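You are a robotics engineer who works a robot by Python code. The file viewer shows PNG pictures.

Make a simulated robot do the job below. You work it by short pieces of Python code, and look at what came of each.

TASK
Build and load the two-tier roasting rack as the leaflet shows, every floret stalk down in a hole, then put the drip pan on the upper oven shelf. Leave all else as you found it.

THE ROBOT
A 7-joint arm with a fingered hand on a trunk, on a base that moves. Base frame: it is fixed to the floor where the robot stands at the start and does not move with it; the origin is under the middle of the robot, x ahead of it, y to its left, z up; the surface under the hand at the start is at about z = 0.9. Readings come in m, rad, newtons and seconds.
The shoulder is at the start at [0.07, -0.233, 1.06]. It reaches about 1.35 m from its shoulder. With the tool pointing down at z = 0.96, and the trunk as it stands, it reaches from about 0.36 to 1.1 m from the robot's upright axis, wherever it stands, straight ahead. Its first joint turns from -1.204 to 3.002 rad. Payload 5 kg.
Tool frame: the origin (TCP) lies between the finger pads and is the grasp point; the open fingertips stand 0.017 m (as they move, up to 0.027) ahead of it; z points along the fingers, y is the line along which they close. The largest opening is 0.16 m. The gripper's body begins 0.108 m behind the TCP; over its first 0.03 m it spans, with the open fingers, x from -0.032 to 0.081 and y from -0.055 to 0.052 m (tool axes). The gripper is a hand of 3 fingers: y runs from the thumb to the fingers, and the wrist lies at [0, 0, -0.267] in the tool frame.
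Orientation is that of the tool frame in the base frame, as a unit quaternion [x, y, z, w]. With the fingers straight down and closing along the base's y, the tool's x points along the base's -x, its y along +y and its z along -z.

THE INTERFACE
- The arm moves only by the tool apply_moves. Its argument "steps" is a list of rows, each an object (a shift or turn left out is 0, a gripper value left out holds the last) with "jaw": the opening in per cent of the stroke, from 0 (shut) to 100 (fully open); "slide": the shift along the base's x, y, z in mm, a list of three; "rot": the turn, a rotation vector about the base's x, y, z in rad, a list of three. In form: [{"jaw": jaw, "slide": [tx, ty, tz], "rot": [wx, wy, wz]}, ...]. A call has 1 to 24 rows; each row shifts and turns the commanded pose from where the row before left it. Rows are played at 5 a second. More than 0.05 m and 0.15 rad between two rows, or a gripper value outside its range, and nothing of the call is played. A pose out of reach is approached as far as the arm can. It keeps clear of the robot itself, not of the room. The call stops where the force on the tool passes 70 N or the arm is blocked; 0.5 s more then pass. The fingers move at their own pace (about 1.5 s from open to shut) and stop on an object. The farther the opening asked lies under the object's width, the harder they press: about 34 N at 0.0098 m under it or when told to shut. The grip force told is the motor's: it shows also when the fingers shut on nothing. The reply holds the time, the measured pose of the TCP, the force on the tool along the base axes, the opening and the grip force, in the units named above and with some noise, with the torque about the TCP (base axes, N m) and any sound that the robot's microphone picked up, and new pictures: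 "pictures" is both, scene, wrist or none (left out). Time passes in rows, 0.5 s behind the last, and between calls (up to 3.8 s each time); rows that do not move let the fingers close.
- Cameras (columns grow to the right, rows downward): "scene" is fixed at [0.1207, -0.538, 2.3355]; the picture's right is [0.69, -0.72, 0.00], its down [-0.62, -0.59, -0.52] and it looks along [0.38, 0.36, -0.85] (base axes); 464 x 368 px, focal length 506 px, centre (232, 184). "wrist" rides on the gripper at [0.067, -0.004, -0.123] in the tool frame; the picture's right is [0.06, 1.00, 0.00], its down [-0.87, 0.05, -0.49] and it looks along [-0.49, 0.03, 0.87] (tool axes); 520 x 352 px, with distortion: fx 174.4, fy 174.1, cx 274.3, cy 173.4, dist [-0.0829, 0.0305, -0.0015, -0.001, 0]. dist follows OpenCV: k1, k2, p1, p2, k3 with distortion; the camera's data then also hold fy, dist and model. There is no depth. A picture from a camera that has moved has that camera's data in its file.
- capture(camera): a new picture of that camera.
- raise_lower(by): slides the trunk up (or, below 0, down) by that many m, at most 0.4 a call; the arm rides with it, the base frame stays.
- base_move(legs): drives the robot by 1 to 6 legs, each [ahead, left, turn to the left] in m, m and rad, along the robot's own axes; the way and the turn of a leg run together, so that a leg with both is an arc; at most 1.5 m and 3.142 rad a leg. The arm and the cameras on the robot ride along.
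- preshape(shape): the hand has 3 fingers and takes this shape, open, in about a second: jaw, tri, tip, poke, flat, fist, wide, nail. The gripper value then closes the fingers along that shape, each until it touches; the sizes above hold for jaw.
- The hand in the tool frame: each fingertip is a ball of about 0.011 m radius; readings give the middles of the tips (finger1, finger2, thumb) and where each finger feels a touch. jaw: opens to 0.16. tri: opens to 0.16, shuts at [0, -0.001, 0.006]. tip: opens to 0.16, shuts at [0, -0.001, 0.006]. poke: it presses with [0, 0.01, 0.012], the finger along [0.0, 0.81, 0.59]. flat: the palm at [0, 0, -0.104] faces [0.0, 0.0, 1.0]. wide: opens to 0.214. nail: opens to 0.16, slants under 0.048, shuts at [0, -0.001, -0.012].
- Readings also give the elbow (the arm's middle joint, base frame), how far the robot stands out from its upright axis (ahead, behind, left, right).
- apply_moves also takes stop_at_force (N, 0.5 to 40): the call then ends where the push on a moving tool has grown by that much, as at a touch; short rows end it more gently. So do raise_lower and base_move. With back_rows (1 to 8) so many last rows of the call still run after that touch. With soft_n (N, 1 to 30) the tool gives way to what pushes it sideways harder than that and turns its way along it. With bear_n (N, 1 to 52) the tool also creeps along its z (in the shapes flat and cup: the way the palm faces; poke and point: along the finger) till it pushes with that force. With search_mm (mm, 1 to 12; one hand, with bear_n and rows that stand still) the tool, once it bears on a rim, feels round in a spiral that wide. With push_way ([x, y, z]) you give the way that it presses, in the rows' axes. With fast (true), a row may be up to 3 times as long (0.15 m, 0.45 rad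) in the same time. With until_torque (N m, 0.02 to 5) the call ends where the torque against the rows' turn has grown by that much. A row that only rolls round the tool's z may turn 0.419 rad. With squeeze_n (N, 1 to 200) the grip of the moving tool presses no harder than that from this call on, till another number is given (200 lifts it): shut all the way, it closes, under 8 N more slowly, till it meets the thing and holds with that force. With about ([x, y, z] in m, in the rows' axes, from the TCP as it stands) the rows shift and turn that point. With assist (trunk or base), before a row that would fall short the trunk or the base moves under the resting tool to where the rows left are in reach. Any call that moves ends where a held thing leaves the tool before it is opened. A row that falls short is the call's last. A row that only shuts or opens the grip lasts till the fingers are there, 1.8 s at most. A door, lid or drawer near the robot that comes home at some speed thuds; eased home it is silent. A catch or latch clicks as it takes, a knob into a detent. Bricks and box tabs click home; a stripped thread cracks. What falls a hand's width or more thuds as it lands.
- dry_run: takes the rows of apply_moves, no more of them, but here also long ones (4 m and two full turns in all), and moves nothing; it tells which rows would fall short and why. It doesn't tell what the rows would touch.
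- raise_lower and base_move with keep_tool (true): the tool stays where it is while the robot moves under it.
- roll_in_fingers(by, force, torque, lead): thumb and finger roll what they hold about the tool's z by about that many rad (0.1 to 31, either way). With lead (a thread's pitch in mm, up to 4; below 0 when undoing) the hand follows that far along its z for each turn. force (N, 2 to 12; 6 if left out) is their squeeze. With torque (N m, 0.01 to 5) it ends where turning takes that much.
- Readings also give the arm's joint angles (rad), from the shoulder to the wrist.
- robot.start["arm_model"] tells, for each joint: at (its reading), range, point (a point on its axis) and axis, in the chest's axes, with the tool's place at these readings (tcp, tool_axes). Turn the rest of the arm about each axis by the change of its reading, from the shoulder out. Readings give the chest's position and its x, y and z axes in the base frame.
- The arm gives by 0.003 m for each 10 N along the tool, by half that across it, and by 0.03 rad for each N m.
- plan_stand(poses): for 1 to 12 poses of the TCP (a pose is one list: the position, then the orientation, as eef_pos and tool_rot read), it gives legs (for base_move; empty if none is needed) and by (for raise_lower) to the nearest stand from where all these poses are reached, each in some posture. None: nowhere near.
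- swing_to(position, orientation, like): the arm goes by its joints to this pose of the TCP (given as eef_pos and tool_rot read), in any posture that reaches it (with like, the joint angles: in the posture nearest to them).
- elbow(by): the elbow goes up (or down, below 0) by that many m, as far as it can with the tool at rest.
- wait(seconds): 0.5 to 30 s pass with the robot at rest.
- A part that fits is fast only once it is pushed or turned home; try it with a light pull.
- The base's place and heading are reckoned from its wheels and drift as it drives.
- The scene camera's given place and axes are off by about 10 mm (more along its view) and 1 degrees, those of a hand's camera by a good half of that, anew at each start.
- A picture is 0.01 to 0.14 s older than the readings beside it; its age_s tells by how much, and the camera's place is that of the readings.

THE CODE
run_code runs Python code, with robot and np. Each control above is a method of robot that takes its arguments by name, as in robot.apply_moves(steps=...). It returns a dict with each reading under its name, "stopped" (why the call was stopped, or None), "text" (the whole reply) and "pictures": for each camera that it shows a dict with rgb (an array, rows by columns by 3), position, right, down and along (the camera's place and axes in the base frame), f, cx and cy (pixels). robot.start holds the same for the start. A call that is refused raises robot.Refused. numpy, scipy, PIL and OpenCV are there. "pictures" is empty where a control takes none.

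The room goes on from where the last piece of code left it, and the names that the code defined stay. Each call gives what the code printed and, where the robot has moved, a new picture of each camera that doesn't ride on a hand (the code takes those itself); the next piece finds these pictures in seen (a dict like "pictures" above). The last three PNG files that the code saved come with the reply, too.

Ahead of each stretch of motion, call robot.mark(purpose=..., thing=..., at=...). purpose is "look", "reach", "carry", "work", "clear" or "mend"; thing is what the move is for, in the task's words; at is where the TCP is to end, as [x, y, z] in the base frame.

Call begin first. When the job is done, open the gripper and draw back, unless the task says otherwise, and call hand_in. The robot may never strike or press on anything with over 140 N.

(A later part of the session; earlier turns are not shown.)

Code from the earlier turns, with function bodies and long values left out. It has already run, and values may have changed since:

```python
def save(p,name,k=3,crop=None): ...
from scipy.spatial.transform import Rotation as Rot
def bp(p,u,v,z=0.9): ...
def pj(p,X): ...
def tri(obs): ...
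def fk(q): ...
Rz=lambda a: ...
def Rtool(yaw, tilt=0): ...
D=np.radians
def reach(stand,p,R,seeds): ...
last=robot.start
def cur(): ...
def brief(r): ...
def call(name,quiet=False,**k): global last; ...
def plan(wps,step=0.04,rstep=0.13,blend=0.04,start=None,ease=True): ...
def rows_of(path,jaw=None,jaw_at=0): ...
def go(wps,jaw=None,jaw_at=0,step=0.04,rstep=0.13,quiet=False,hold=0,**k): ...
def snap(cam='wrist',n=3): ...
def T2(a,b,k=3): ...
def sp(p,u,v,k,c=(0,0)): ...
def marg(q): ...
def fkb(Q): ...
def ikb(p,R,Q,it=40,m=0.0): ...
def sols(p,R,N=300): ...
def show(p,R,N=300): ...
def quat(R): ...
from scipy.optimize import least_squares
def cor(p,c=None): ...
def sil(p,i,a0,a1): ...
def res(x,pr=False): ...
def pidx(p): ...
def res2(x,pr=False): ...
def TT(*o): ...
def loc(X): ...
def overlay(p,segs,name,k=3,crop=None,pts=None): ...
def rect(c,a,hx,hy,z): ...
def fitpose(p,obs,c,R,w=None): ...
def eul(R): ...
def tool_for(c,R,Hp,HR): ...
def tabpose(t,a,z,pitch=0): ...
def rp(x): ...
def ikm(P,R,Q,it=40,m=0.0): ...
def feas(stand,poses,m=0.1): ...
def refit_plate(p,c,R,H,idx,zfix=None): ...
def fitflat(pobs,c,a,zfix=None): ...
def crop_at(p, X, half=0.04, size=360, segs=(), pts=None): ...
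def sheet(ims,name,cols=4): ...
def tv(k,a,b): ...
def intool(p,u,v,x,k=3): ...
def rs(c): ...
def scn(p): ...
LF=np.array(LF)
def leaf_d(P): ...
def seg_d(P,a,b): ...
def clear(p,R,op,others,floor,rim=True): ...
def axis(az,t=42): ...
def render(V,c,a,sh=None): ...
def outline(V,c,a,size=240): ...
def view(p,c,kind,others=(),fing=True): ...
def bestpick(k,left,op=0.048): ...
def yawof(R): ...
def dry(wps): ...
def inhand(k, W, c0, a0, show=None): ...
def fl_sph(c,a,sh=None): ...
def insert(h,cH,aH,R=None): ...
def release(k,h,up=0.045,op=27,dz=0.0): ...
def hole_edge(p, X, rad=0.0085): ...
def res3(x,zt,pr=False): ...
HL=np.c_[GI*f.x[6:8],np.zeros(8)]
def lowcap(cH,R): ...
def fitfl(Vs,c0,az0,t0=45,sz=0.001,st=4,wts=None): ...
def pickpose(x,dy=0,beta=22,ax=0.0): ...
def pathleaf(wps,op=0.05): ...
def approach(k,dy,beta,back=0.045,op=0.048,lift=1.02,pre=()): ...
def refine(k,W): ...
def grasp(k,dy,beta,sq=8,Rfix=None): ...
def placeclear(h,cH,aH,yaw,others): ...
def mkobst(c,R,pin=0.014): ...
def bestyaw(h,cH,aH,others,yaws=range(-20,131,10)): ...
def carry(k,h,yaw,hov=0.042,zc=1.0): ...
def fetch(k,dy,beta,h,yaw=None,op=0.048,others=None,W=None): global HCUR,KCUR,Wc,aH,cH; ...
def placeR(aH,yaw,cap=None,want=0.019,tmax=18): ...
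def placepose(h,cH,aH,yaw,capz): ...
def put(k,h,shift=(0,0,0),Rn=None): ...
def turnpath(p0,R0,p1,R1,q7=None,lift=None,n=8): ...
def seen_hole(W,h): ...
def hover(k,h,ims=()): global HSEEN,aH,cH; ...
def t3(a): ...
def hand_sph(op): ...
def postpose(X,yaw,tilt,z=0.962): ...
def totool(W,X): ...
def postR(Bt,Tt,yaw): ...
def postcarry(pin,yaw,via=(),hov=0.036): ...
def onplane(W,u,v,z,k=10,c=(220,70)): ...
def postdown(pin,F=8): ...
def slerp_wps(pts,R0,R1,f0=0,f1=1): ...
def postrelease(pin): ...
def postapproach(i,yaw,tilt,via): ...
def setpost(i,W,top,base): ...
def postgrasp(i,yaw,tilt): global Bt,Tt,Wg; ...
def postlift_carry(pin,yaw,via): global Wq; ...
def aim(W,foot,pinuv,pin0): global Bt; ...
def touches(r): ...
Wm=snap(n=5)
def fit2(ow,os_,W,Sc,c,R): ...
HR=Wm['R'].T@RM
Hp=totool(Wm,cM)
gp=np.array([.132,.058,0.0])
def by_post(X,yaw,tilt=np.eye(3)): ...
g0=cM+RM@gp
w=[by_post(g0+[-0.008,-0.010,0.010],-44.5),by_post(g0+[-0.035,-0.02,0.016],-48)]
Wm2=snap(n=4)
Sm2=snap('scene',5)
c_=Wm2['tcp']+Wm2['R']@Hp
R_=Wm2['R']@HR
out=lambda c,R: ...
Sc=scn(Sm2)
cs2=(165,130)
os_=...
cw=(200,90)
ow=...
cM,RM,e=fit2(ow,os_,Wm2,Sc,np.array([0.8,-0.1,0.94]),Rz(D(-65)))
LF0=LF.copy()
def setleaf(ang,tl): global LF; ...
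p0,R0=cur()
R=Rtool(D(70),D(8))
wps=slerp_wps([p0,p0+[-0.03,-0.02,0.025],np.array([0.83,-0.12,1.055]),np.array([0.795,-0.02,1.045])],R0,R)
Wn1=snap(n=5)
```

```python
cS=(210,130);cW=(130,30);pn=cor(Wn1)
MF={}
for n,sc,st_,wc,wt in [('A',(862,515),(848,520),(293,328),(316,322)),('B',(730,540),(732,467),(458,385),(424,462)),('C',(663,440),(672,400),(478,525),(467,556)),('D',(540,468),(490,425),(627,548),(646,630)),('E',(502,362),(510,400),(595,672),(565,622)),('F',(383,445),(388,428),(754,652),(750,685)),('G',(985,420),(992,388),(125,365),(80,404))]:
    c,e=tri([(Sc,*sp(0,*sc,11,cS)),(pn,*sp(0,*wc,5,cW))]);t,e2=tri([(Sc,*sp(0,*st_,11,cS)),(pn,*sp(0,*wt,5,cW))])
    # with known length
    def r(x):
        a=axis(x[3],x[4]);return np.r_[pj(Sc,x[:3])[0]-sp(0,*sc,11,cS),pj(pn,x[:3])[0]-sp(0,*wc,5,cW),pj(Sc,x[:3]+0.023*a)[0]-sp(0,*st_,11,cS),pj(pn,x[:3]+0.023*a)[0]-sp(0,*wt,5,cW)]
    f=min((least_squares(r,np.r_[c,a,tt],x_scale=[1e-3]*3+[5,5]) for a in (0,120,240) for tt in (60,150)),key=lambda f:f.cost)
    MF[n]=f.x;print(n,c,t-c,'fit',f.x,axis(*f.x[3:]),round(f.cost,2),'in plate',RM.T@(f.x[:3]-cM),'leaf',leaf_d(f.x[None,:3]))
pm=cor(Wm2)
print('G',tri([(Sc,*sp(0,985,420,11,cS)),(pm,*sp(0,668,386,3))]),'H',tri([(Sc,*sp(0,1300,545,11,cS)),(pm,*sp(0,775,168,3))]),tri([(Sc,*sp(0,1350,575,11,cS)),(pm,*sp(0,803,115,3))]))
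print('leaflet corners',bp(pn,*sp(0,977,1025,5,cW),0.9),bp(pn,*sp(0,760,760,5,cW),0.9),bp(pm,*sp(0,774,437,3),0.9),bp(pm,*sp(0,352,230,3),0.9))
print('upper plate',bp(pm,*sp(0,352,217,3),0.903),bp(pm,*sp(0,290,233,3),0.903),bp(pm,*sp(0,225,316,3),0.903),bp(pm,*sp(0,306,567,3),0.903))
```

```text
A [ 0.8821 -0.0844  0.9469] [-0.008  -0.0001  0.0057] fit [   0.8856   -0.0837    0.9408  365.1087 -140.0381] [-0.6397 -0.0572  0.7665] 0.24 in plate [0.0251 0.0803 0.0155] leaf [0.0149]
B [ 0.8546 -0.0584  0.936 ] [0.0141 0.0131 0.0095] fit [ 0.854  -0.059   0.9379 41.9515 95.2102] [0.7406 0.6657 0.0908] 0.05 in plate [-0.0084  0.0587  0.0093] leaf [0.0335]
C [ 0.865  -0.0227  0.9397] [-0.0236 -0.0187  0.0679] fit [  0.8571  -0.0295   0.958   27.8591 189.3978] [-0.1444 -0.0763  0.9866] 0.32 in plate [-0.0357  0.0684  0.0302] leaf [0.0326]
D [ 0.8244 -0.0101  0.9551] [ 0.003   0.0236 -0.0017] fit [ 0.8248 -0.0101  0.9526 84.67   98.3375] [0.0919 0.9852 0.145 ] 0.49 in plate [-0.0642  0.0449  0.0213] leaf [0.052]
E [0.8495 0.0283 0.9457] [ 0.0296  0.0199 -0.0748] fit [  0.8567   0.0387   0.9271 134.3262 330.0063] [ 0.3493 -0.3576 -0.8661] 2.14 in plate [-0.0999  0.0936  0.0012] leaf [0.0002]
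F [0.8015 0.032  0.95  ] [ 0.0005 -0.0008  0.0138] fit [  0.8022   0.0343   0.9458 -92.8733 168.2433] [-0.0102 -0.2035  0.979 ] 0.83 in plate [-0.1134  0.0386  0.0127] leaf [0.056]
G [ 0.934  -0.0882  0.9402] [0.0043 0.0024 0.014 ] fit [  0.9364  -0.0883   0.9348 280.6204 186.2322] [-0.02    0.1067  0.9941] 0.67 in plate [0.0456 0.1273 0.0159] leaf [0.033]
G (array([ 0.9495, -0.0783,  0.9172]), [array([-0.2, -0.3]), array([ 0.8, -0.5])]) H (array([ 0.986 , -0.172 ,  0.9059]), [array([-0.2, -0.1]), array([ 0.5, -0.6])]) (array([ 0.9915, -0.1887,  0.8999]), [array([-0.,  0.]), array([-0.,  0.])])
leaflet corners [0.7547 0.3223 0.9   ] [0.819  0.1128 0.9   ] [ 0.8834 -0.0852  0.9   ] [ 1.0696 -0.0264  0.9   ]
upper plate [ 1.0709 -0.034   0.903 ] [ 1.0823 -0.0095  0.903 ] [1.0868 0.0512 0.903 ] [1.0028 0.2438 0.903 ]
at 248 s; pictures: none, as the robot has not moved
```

```python
ow=[(HL[i],sp(0,u,v,5,cW)) for i,u,v in [(2,423,173),(5,831,219),(4,588,388),(7,951,436),(6,722,562)]]+[((-.151,-.075,0),sp(0,1180,555,5,cW))]
cM2,RM2,e=fit2(ow,os_,Wn1,Sc,cM,RM);print(cM2,eul(RM2),e)
cM,RM=cM2,RM2
th=D(30)
RG=RM@Rot.from_rotvec([0,-th,0]).as_matrix()@Rtool(D(90))
G=cM+RM@[-0.1478,0,0.0135];pG=G-RG@[0,-0.001,0.0055];print(pG,RG[:,2],RG[:,1])
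p0,R0=cur();wps=slerp_wps([p0,pG+RM@[-0.005,-0.005,0.07]],R0,RG)+[(pG+RM@[0,0,0.04],RG)]
print(dry(wps),pathleaf(wps,0.05))
robot.mark(purpose='mend',thing='lower rack plate',at=[float(v) for v in pG])
go(wps,jaw=17,step=0.03,rstep=0.11)
Wt=snap(n=4)
tabo=[cM+RM@[-0.147,y,z] for y,z in [(-.02,0),(-.02,.026),(.02,.026),(.02,0)]]
overlay(Wt,[out(cM,RM),tabo],'w.png',4.5,(40,20,380,280),pts=list(cM+HL@RM.T))
```

```text
[ 0.7999 -0.0872  0.9352] [-71.5   1.4  -8.5] [ 0.1 -0.2 -0.1  0.   0.1  0.1  0.2  0.6 -0.2  0.1 -0.  -0.5 -0.3  0.  -0.1 -0.1  0.1  0.   0.2  0.2 -0.1 -0.   0.   0.1  0.1  0.1  0.1  0.3 -0.1
 -0.3  0.5 -0. ]
[0.7544 0.0568 0.9564] [ 0.0305 -0.4955 -0.8681] [-0.3489  0.8086 -0.4738]
every row is in reach 0.07659361157725687
t 251.1 pos [0.7597, 0.0585, 0.9977] F [0.1, -0.7, 0.4] M [-0.02, -0.03, -0.02] open 0.0273 grip 0.1 q [ 1.82  0.73 -2.44  2.01 -1.37 -0.23  1.09] stopped None
  > joints allow a turn about the tool's z of: [1.92, -4.014]
at 251 s; pictures: scene, w.png
```

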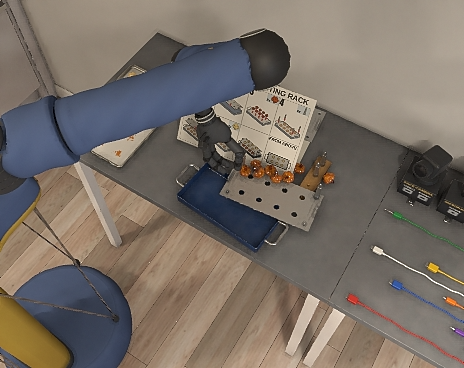

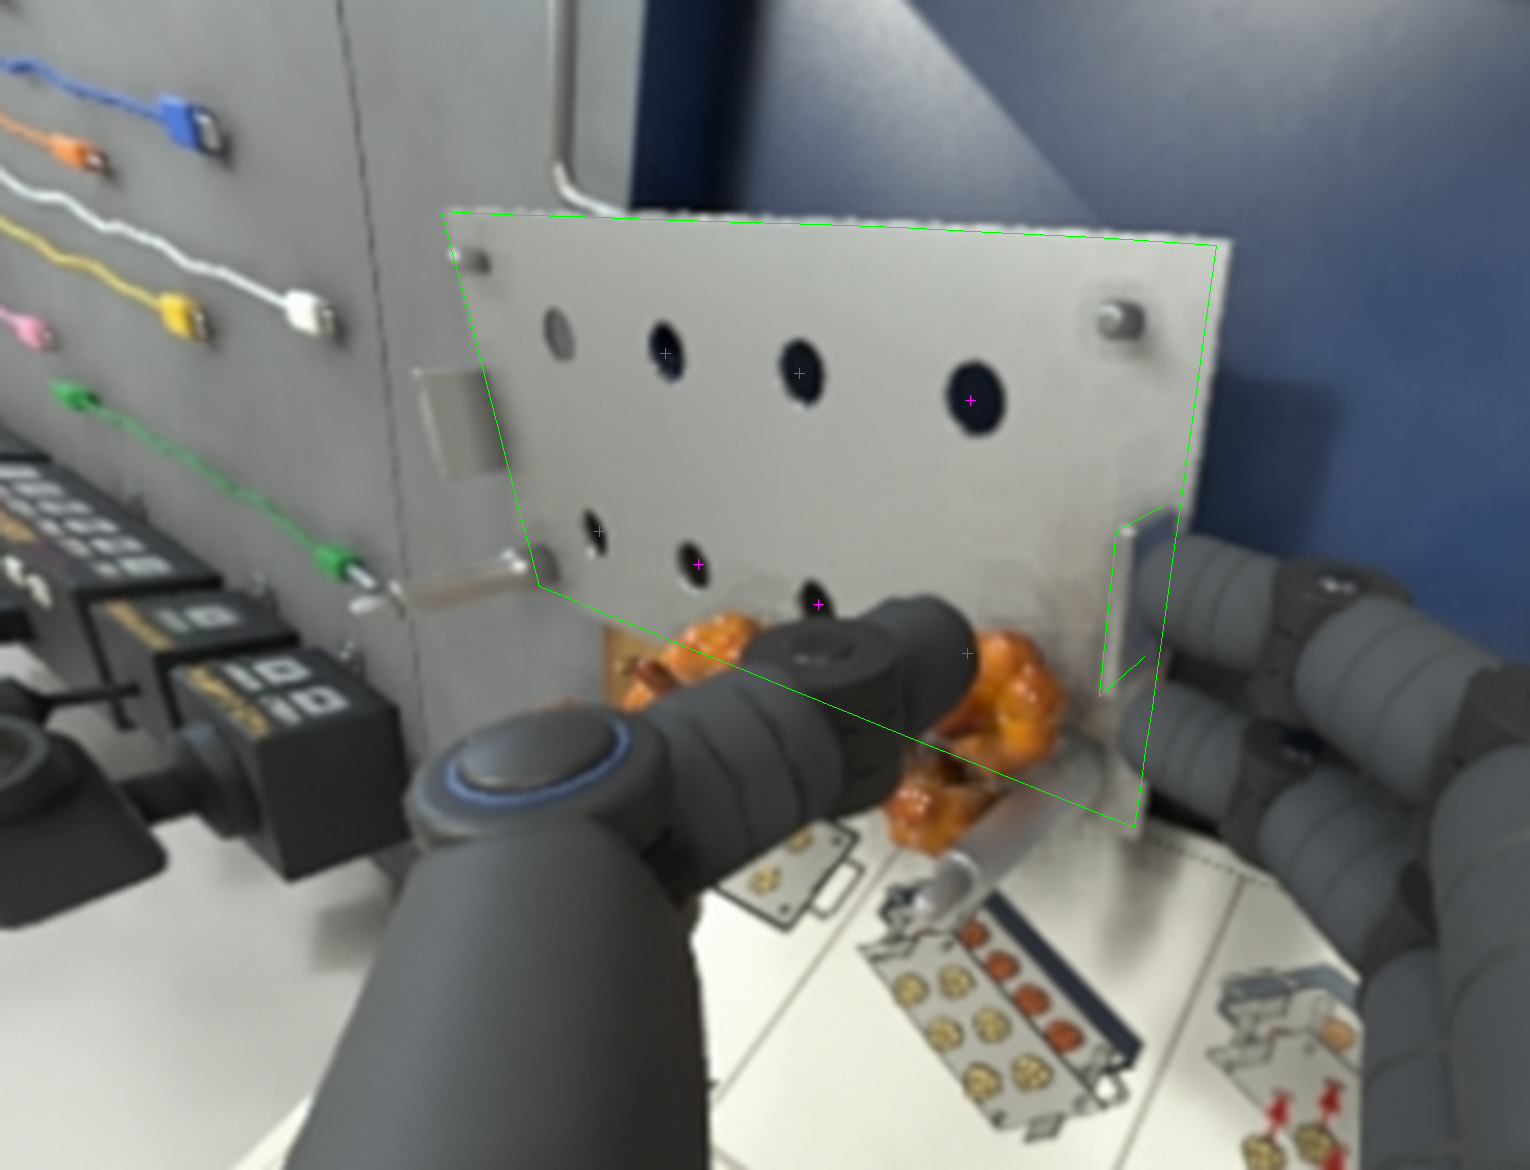

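```python
cT=(40,20)
ow=[(HL[i],sp(0,u,v,4.5,cT)) for i,u,v in [(1,559,334),(3,667,351),(5,802,372),(7,975,398),(0,595,532),(2,693,565)]]+[((-.151,-.075,0),sp(0,1233,240,4.5,cT)),((.151,-.075,0),sp(0,442,208,4.5,cT)),((-.151,.075,0),sp(0,1143,832,4.5,cT))]
cM,RM,e=fit2(ow,[],Wt,Sc,cM,RM);print(cM,eul(RM),e)
tt=[RM.T@(tri([(cor(Wt),*sp(0,*a,4.5,cT)),(pn,*sp(0,*b,5,cW))])[0]-cM) for a,b in [((1127,532),(993,677)),((1107,690),(868,730))]];print(tt)
RG=RM@Rot.from_rotvec([0,-th,0]).as_matrix()@Rtool(D(90))
G=cM+RM@[-0.148,0,0.0135];pG=G-RG@[0,-0.001,0.0055]
go([(pG,RG)],step=0.014,quiet=True);print(cur()[0]-pG,last['wrist_force'])
r=call('apply_moves',steps=[{'slide':[float(v) for v in (pG-cur()[0])*1000]}]+[{'jaw':0}]*5,squeeze_n=200)
Wt2=snap(n=4);print(RM.T@(Wt2['tcp']+Wt2['tips']@Wt2['R'].T-cM).T)
overlay(Wt2,[out(cM,RM)],'w.png',4.5,(40,20,380,280),pts=list(cM+HL@RM.T))
```

```text
[ 0.7981 -0.0844  0.9377] [-71.4   1.1  -7.3] [-0.3  0.3 -0.  -0.1  0.3 -0.3  0.6 -0.2  0.1  0.1  0.6  0.1 -0.3 -0.1 -0.3 -0.  -0.6  0.4]
[array([-0.1452, -0.0178,  0.0225]), array([-0.145 ,  0.0207,  0.0229])]
[0.0003 0.0015 0.0018] [-1.2, 2.9, 7.2]
t 254.8 pos [0.7519, 0.059, 0.956] F [0.8, 2.9, 1.0] M [0.31, 0.07, -0.01] open 0.0057 grip 15.7 q [ 1.76  0.72 -2.46  2.   -1.32 -0.28  1.12] stopped None
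  > mean force: [0.61, 1.58, 1.74]
  > touch: [[0.015, 0.0075, 0.0183], [-0.0162, 0.0064, 0.0178], [0.0, -0.0104, -0.001]]
  > joints allow a turn about the tool's z of: [1.92, -4.014]
[[-0.157  -0.157  -0.1327]
 [-0.0152  0.0148  0.0004]
 [ 0.0057  0.005   0.0206]]
at 255 s; pictures: scene, w.png
```

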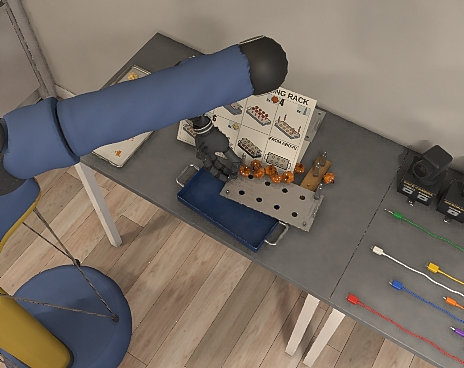

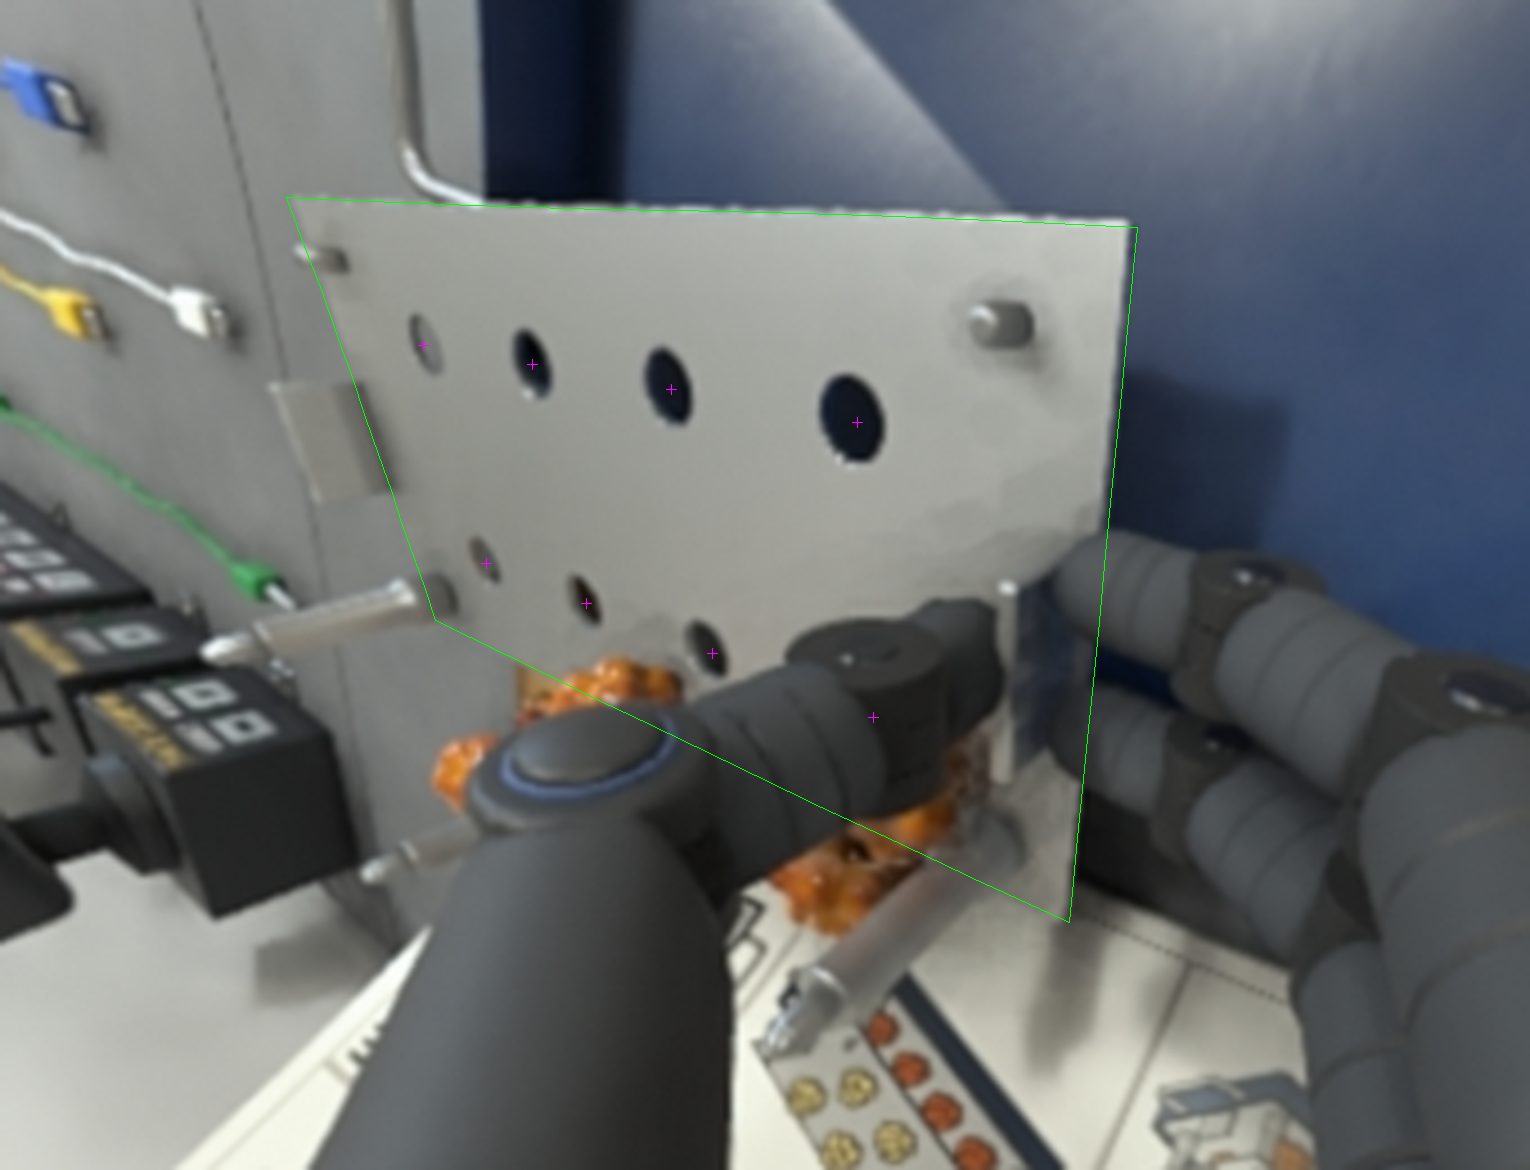

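```python
r=call('apply_moves',steps=[{'jaw':0,'slide':[0,0,1]},{'jaw':0},{'jaw':0},{'jaw':0}],squeeze_n=200);print(r['fingertips'])
```

```text
t 256.1 pos [0.7519, 0.0584, 0.9566] F [1.2, 0.2, 1.0] M [0.45, 0.12, -0.03] open 0.0057 grip 25.4 q [ 1.77  0.72 -2.46  2.   -1.32 -0.28  1.11] stopped None
  > mean force: [0.03, 0.92, -0.03]
  > touch: [[0.0127, 0.0071, 0.0185], [-0.017, 0.0072, 0.0172], [-0.0002, -0.0102, -0.0013]]
  > joints allow a turn about the tool's z of: [1.92, -4.014]
[[0.0151, 0.0101, 0.0055], [-0.0149, 0.0104, 0.0062], [0.0005, -0.0166, 0.0057]]
at 256 s; pictures: scene
```

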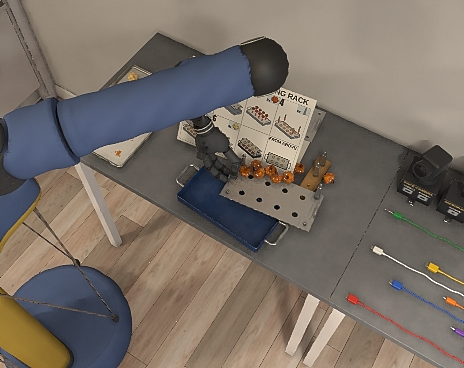

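```python
call('apply_moves',quiet=True,steps=[{'jaw':0}]*4)
dn=-RM[:,1].copy();dn[2]=0;dn/=np.linalg.norm(dn)
p,R=cur()
go([(p+dn*0.012+[0,0,0.004],R),(p+dn*0.032+[0,0,0.006],R)],step=0.004,hold=3)
Wu=snap(n=4);Su=snap('scene',5);save(Su,'s.png',9,(190,125,350,255));save(Wu,'w.png',4.5,(40,20,380,280))
```

```text
t 259.9 pos [0.7209, 0.0477, 0.9627] F [-0.1, -0.2, -5.5] M [0.66, 0.28, -0.02] open 0.005 grip 34.4 q [ 1.78  0.74 -2.47  2.07 -1.35 -0.32  1.16] stopped None
  > mean force: [0.45, -0.02, -4.82]
  > touch: [[0.0131, 0.0072, 0.0182], [-0.0186, 0.0074, 0.0179], [-0.0007, -0.0107, 0.0]]
  > joints allow a turn about the tool's z of: [1.745, -4.014]
at 260 s; pictures: scene, s.png, w.png
```

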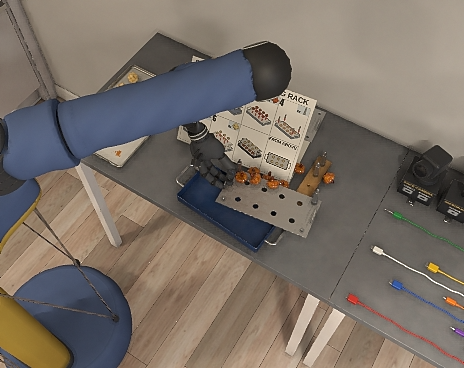

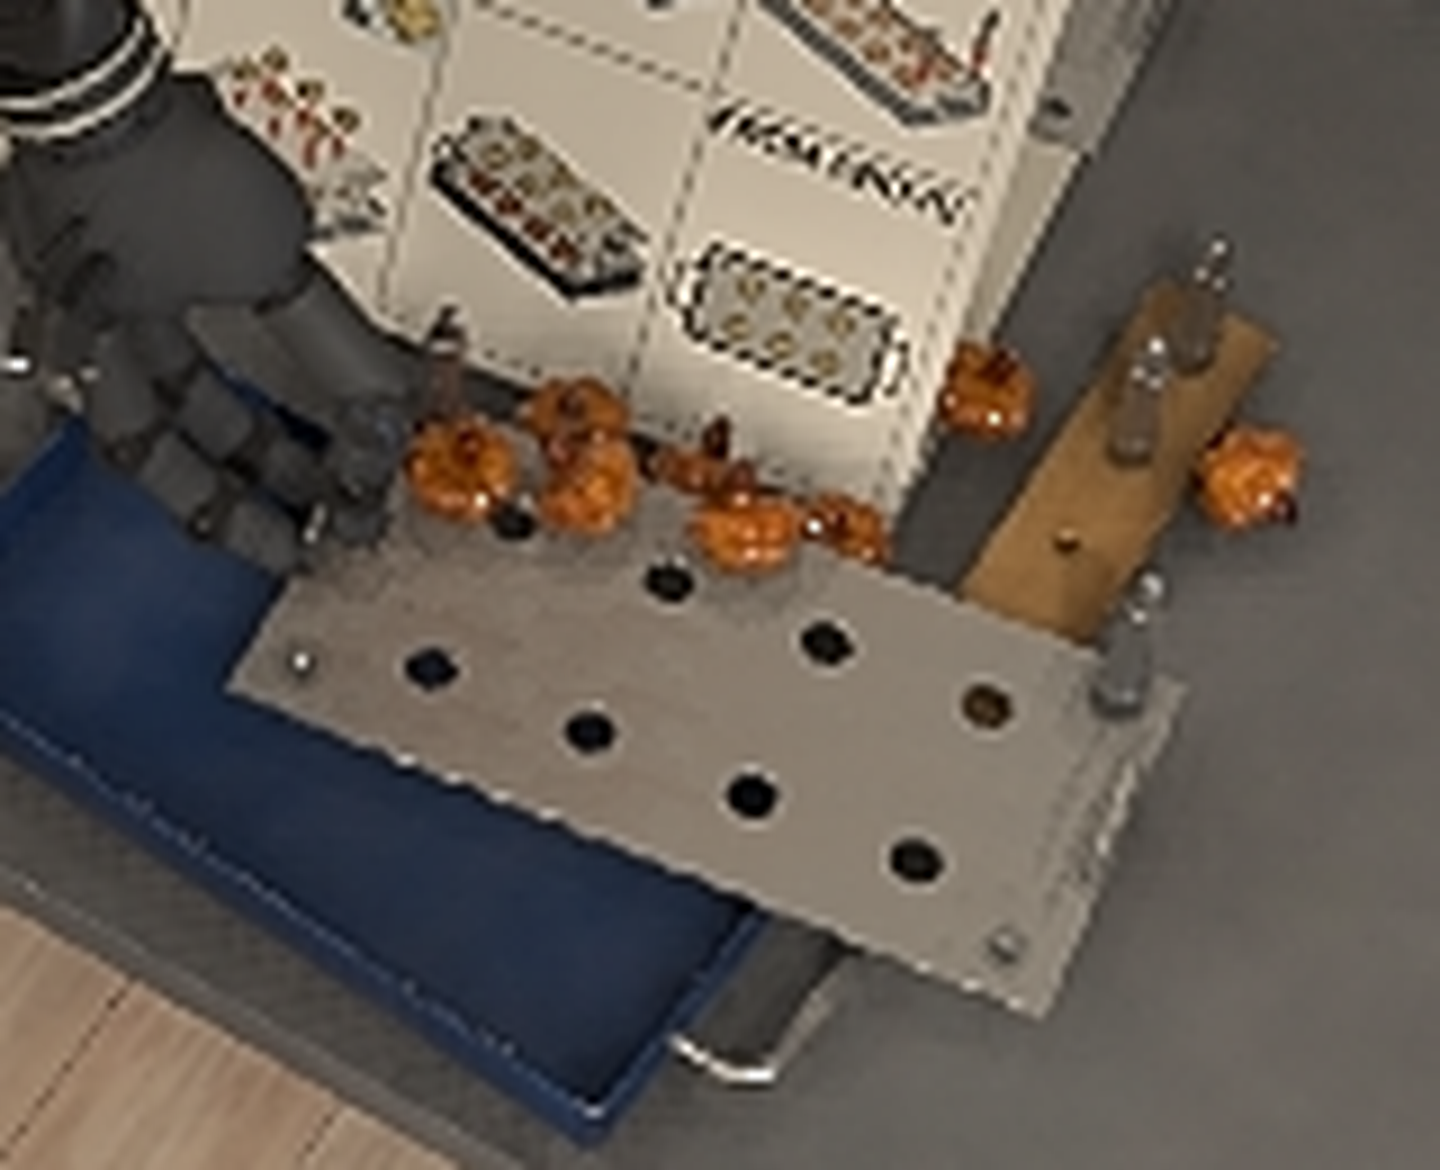

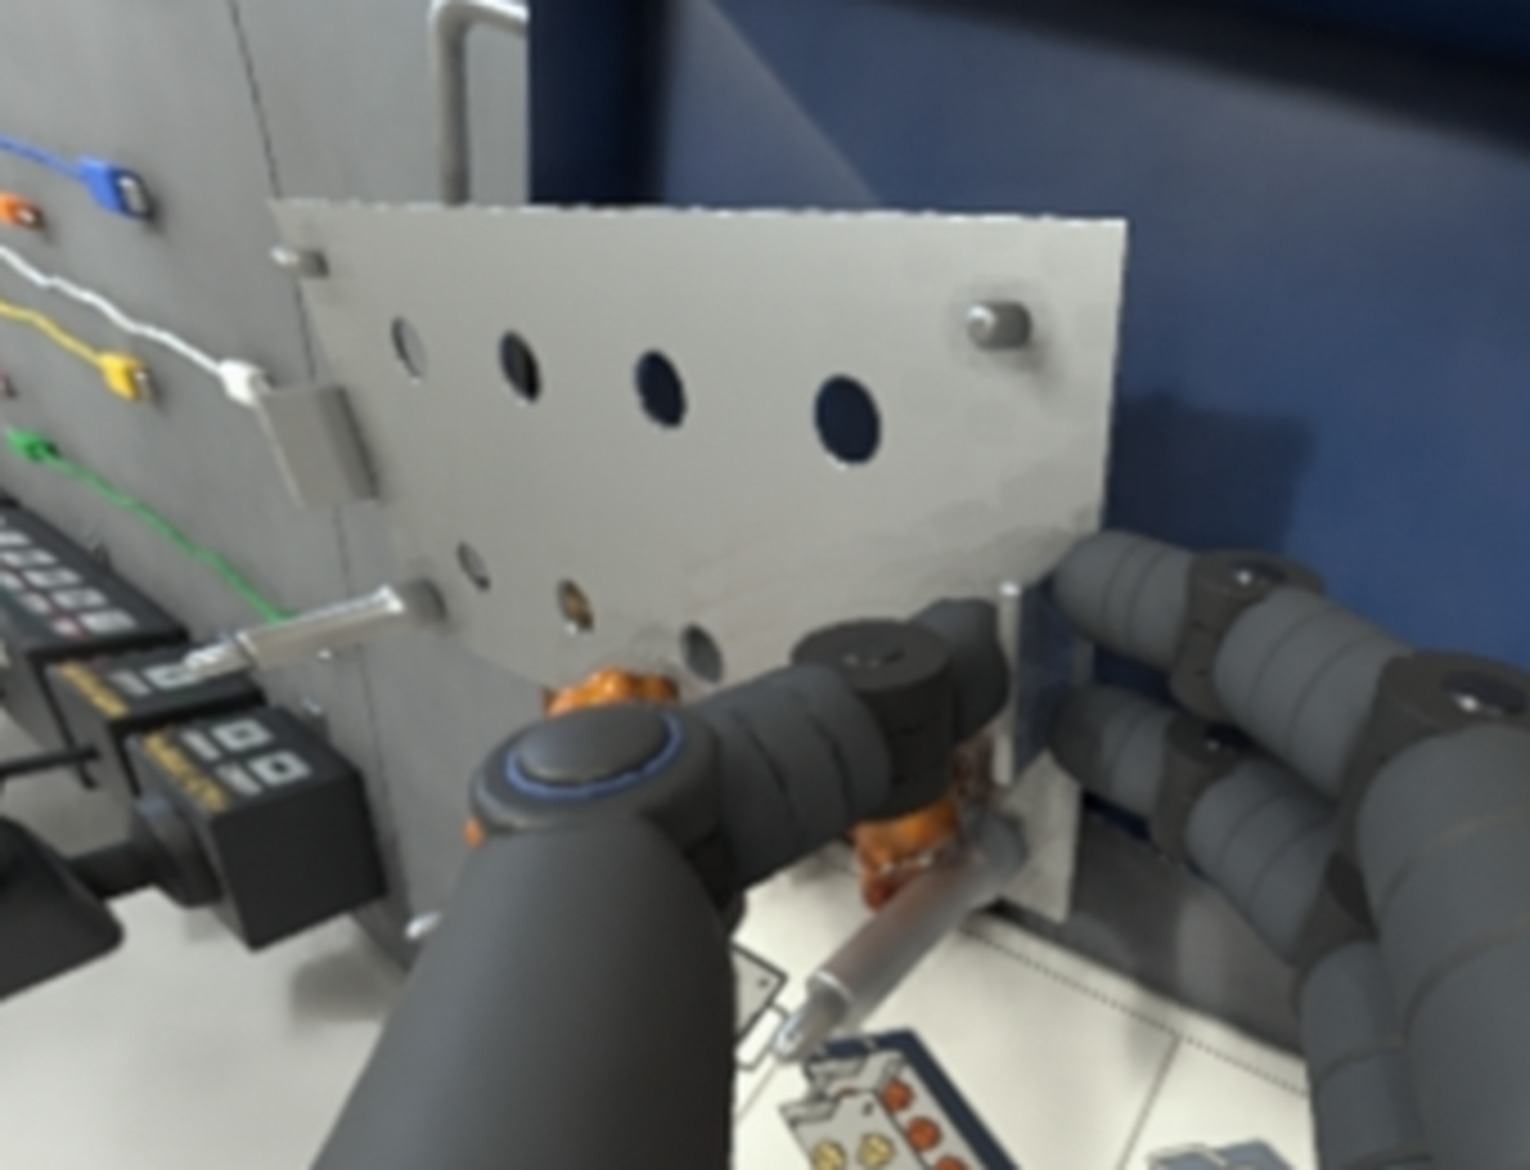

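```python
Sc=scn(Su);cS=(190,125)
ow=[(HL[i],sp(0,u,v,4.5,cT)) for i,u,v in [(1,409,348),(3,521,366),(5,661,388),(7,847,419),(0,474,565),(2,576,605),(4,702,653)]]+[((-.151,-.075,0),sp(0,1128,220,4.5,cT)),((.151,-.075,0),sp(0,268,200,4.5,cT)),((-.151,.075,0),sp(0,1067,922,4.5,cT))]
os_=[(HL[i],sp(0,u,v,9,cS)) for i,u,v in [(7,431,668),(5,590,731),(3,752,796),(1,916,861),(4,669,582),(2,827,643),(0,988,706)]]
cM,RM,e=fit2(ow,[],Wu,Sc,cM,RM);print(cM,eul(RM),e)
print('scene offset',np.round([bp(Sc,*uv,(cM+RM@X)[2])-(cM+RM@X) for X,uv in os_],4)[[0,3,6]])
print(np.array(out(cM,RM))[:4])
for n,uv in [('F',(462,470)),('D',(590,487)),('E',(577,410)),('B',(748,530))]:
    for z in (0.916,0.95): print(n,z,RM.T@(bp(Sc,*sp(0,*uv,9,cS),z)-cM),leaf_d(bp(Sc,*sp(0,*uv,9,cS),z)[None]))
print('pan',bp(Sc,*sp(0,594,1112,9,cS),0.936),bp(Sc,*sp(0,75,415,9,cS),0.936),[bp(cor(Wu),*sp(0,u,v,4.5,cT),0.936) for u,v in [(528,20),(529,190)]])
save(Wu,'w.png',3)
```

```text
[ 0.7704 -0.0952  0.949 ] [-71.    0.1  -6.8] [ 0.1 -0.1 -0.3 -0.1 -0.1  0.1  0.3 -0.   0.2  0.5  0.1  0.2  0.3  0.4 -0.  -0.1  0.1 -0.4 -0.4 -0.3]
scene offset [[ 0.0009 -0.0047  0.    ]
 [ 0.0003 -0.0028  0.    ]
 [-0.001  -0.0036  0.    ]]
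[[ 0.89   -0.2136  0.9399]
 [ 0.7492 -0.2622  0.9576]
 [ 0.6507  0.0232  0.9582]
 [ 0.7915  0.0719  0.9405]]
F 0.916 [-0.1181  0.0658 -0.0257] [0.0517]
F 0.95 [-0.11    0.0427  0.0058] [0.0837]
D 0.916 [-0.0727  0.0784 -0.0241] [0.0387]
D 0.95 [-0.0657  0.055   0.0074] [0.0718]
E 0.916 [-0.0902  0.1067 -0.0208] [0.0139]
E 0.95 [-0.0827  0.0826  0.0106] [0.0476]
B 0.916 [-0.0134  0.0853 -0.0232] [0.0311]
B 0.95 [-0.0079  0.0617  0.0083] [0.0645]
pan [ 0.6292 -0.174   0.936 ] [0.7021 0.1465 0.936 ] [array([ 0.6681, -0.1704,  0.936 ]), array([ 0.7073, -0.1659,  0.936 ])]
at 260 s; pictures: w.png
```

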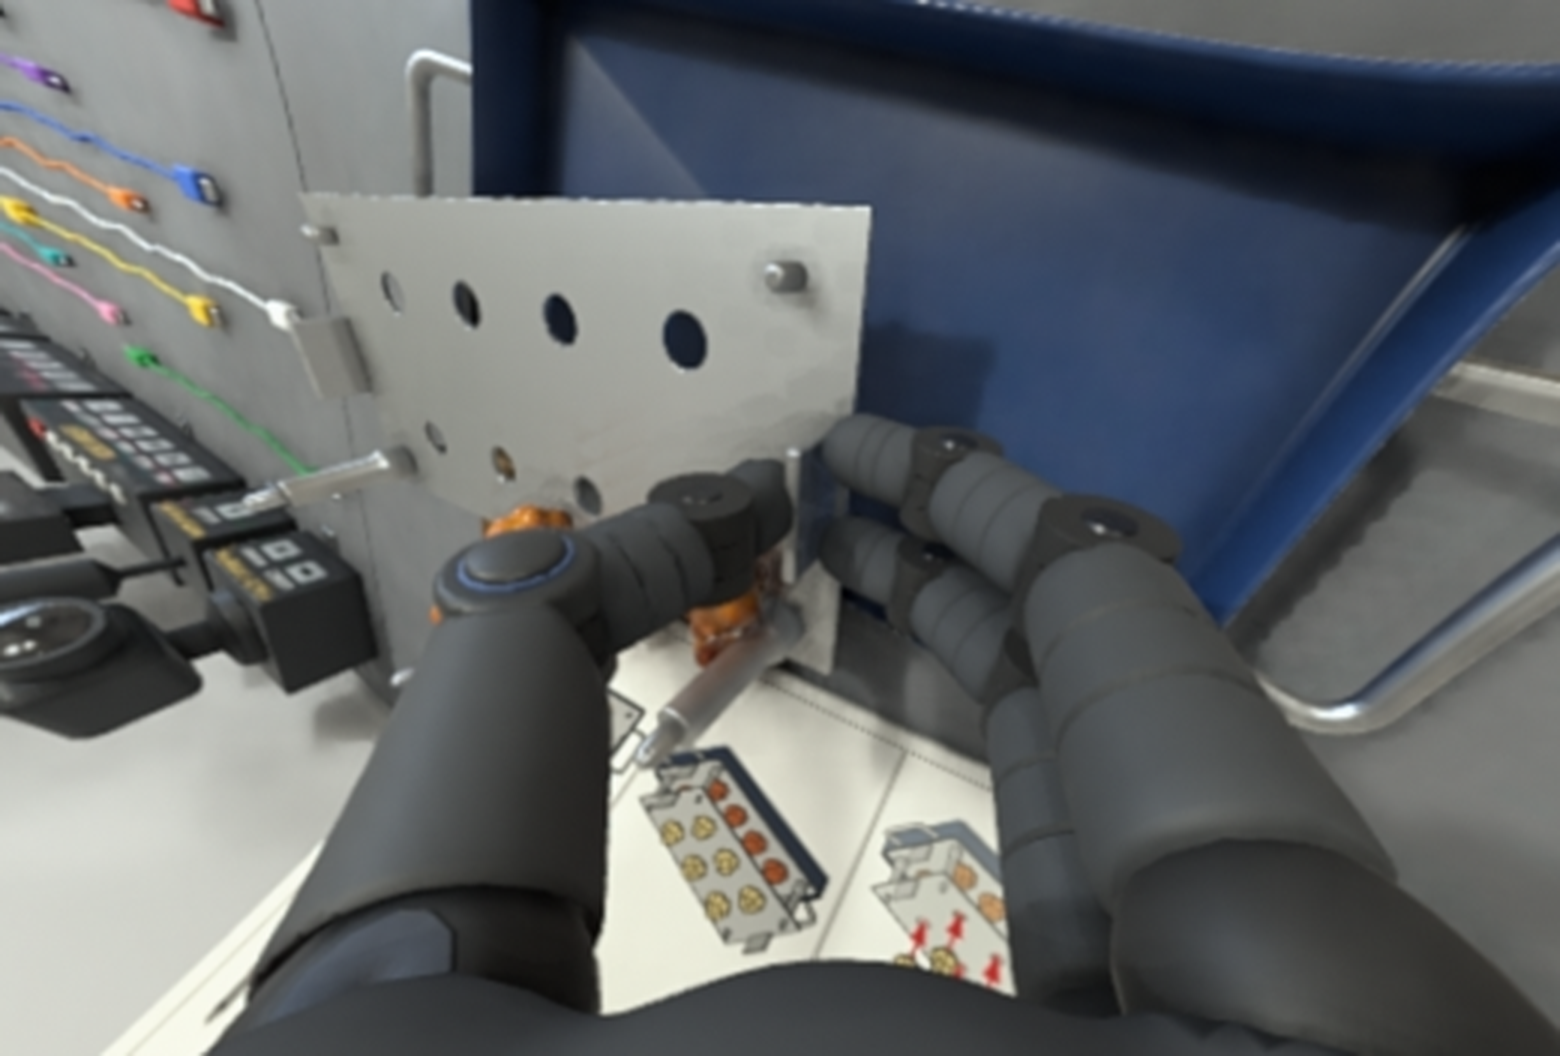

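```python
def fitpan(E,x0,z=0.9355):
    def rp(x):
        r=[]
        for p,uv,k in E:
            l=Rz(x[2]).T@(bp(cor(p),*uv,z)-[x[0],x[1],0])
            r.append({'R':l[1]+x[4],'L':l[1]-x[4],'F':l[0]-x[3],'N':l[0]+x[3]}[k])
        return np.r_[np.array(r)*1000,(x[3]-0.081)*1000,(x[4]-0.1555)*1000]
    f=least_squares(rp,x0);print('pan',f.x,np.degrees(f.x[2]),np.round(f.fun,1));return f.x
E=[(Wu,sp(0,u,v,3),k) for u,v,k in [(473,30,'R'),(474,180,'R'),(930,2,'N'),(1300,54,'N'),(1550,70,'N'),(1555,243,'L'),(1400,408,'L'),(1228,610,'L')]]
PN=fitpan(E,[0.689,-0.014,D(8),0.081,0.1555])
HR=Wu['R'].T@RM;Hp=totool(Wu,cM);aE=PN[2]-D(90)
def platepose(c,yaw,pitch=0,roll=0): return tool_for(c,Rz(yaw)@Rot.from_euler('YX',[pitch,roll]).as_matrix(),Hp,HR)
wps=[platepose(cM+[-0.004,0,0.018],D(-71),0,D(-2)),platepose([0.755,-0.085,0.975],D(-73),0,D(-0.5)),platepose([0.715,-0.035,0.975],D(-79),0,0),platepose([PN[0],PN[1],0.969],aE,0,0)]
print(dry(wps))
go(wps,step=0.009,rstep=0.03,hold=2)
Wv=snap(n=4);Sv=snap('scene',4)
overlay(Wv,[rect(PN,PN[2],PN[3],PN[4],0.9355),out(Wv['tcp']+Wv['R']@Hp,Wv['R']@HR)],'w.png',4.5,(40,0,380,260))
```

```text
pan [ 0.6881 -0.0093  0.1251  0.081   0.1567] 7.1651388732044525 [ 0.1 -0.8  0.2 -0.4  0.2 -0.1  0.5  0.3  0.   1.2]
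every row is in reach
t 264.2 pos [0.6672, 0.1401, 0.9822] F [0.8, -0.7, -4.9] M [0.73, 0.18, 0.02] open 0.0042 grip 34.2 q [ 1.81  0.57 -2.45  2.21 -1.35 -0.21  1.67] stopped None
  > mean force: [-0.24, 0.35, -4.73]
  > touch: [[0.0149, 0.0057, 0.0169], [-0.0155, 0.0056, 0.0173], [-0.0001, -0.0092, -0.0015]]
  > joints allow a turn about the tool's z of: [1.222, -4.538]
at 264 s; pictures: scene, w.png
```

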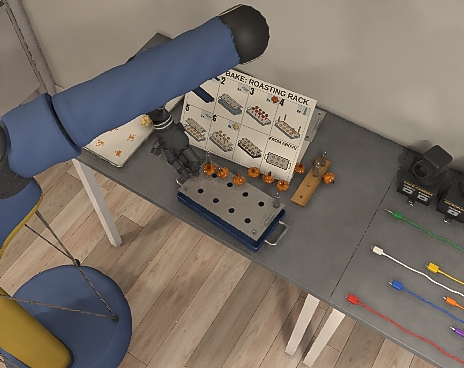

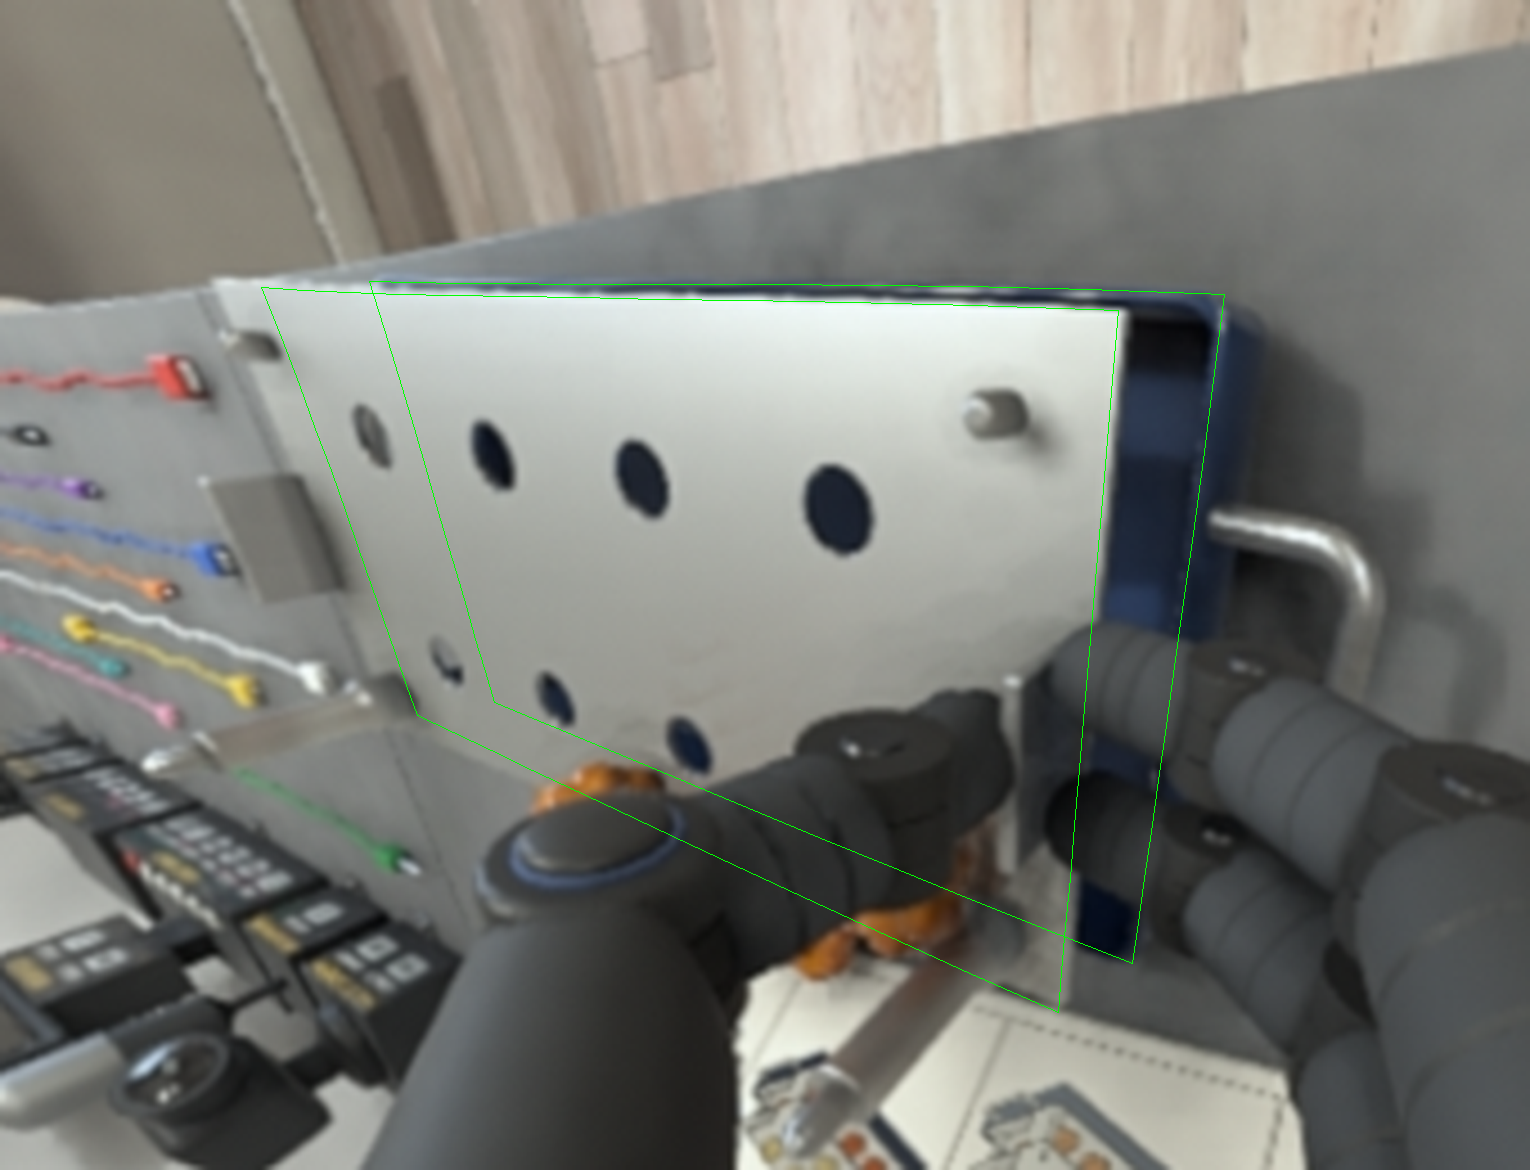

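```python
cV=(40,0)
ow=[(HL[i],sp(0,u,v,4.5,cV)) for i,u,v in [(1,372,436),(3,493,455),(5,642,478),(7,839,509),(0,447,660),(2,556,699),(4,690,745)]]+[((-.151,-.075,0),sp(0,1129,310,4.5,cV)),((.151,-.075,0),sp(0,212,278,4.5,cV)),((-.151,.075,0),sp(0,1067,1005,4.5,cV))]
cM,RM,e=fit2(ow,[],Wv,Sc,Wv['tcp']+Wv['R']@Hp,Wv['R']@HR);print(cM,eul(RM),e)
E2=E[:2]+[(Wv,sp(0,u,v,4.5,cV),k) for u,v,k in [(400,279,'N'),(800,286,'N'),(1085,294,'N'),(1216,345,'L'),(1200,500,'L'),(1183,620,'L'),(1100,958,'F')]]
PN=fitpan(E2,PN);aE=PN[2]-D(90)
HR=Wv['R'].T@RM;Hp=totool(Wv,cM)
tE=np.array([PN[0],PN[1],0])-0.147*Rz(aE)[:,0]
r=go([tabpose(tE,aE,0.962,D(0.5)),tabpose(tE,aE,0.949,D(1.8))],step=0.006,rstep=0.025,stop_at_force=6)
Wv2=snap(n=3);overlay(Wv2,[rect(PN,PN[2],PN[3],PN[4],0.9355),out(Wv2['tcp']+Wv2['R']@Hp,Wv2['R']@HR)],'w.png',4.5,(40,0,380,260))
```

```text
[ 0.6869 -0.0088  0.9728] [-83.   -2.2  -0.7] [ 0.2 -0.1  0.  -0.1  0.3 -0.   0.4 -0.1  0.1  0.2  0.1  0.2  0.2  0.5 -0.4 -0.2 -0.3 -0.3 -0.4  0.1]
pan [ 0.6888 -0.0095  0.1178  0.0816  0.1567] 6.746962745878329 [-0.  -0.6  0.  -0.1 -0.2 -0.6  0.6  0.7  0.3  0.6  1.2]
t 265.9 pos [0.6706, 0.1387, 0.9651] F [0.3, -1.0, -5.1] M [0.7, 0.16, 0.0] open 0.0042 grip 33.7 q [ 1.79  0.62 -2.44  2.2  -1.3  -0.26  1.61] stopped None
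  > touch: [[0.0153, 0.0057, 0.0171], [-0.0151, 0.0069, 0.0165], [0.0006, -0.0092, -0.0013]]
  > joints allow a turn about the tool's z of: [1.396, -4.538]
at 266 s; pictures: scene, w.png
```

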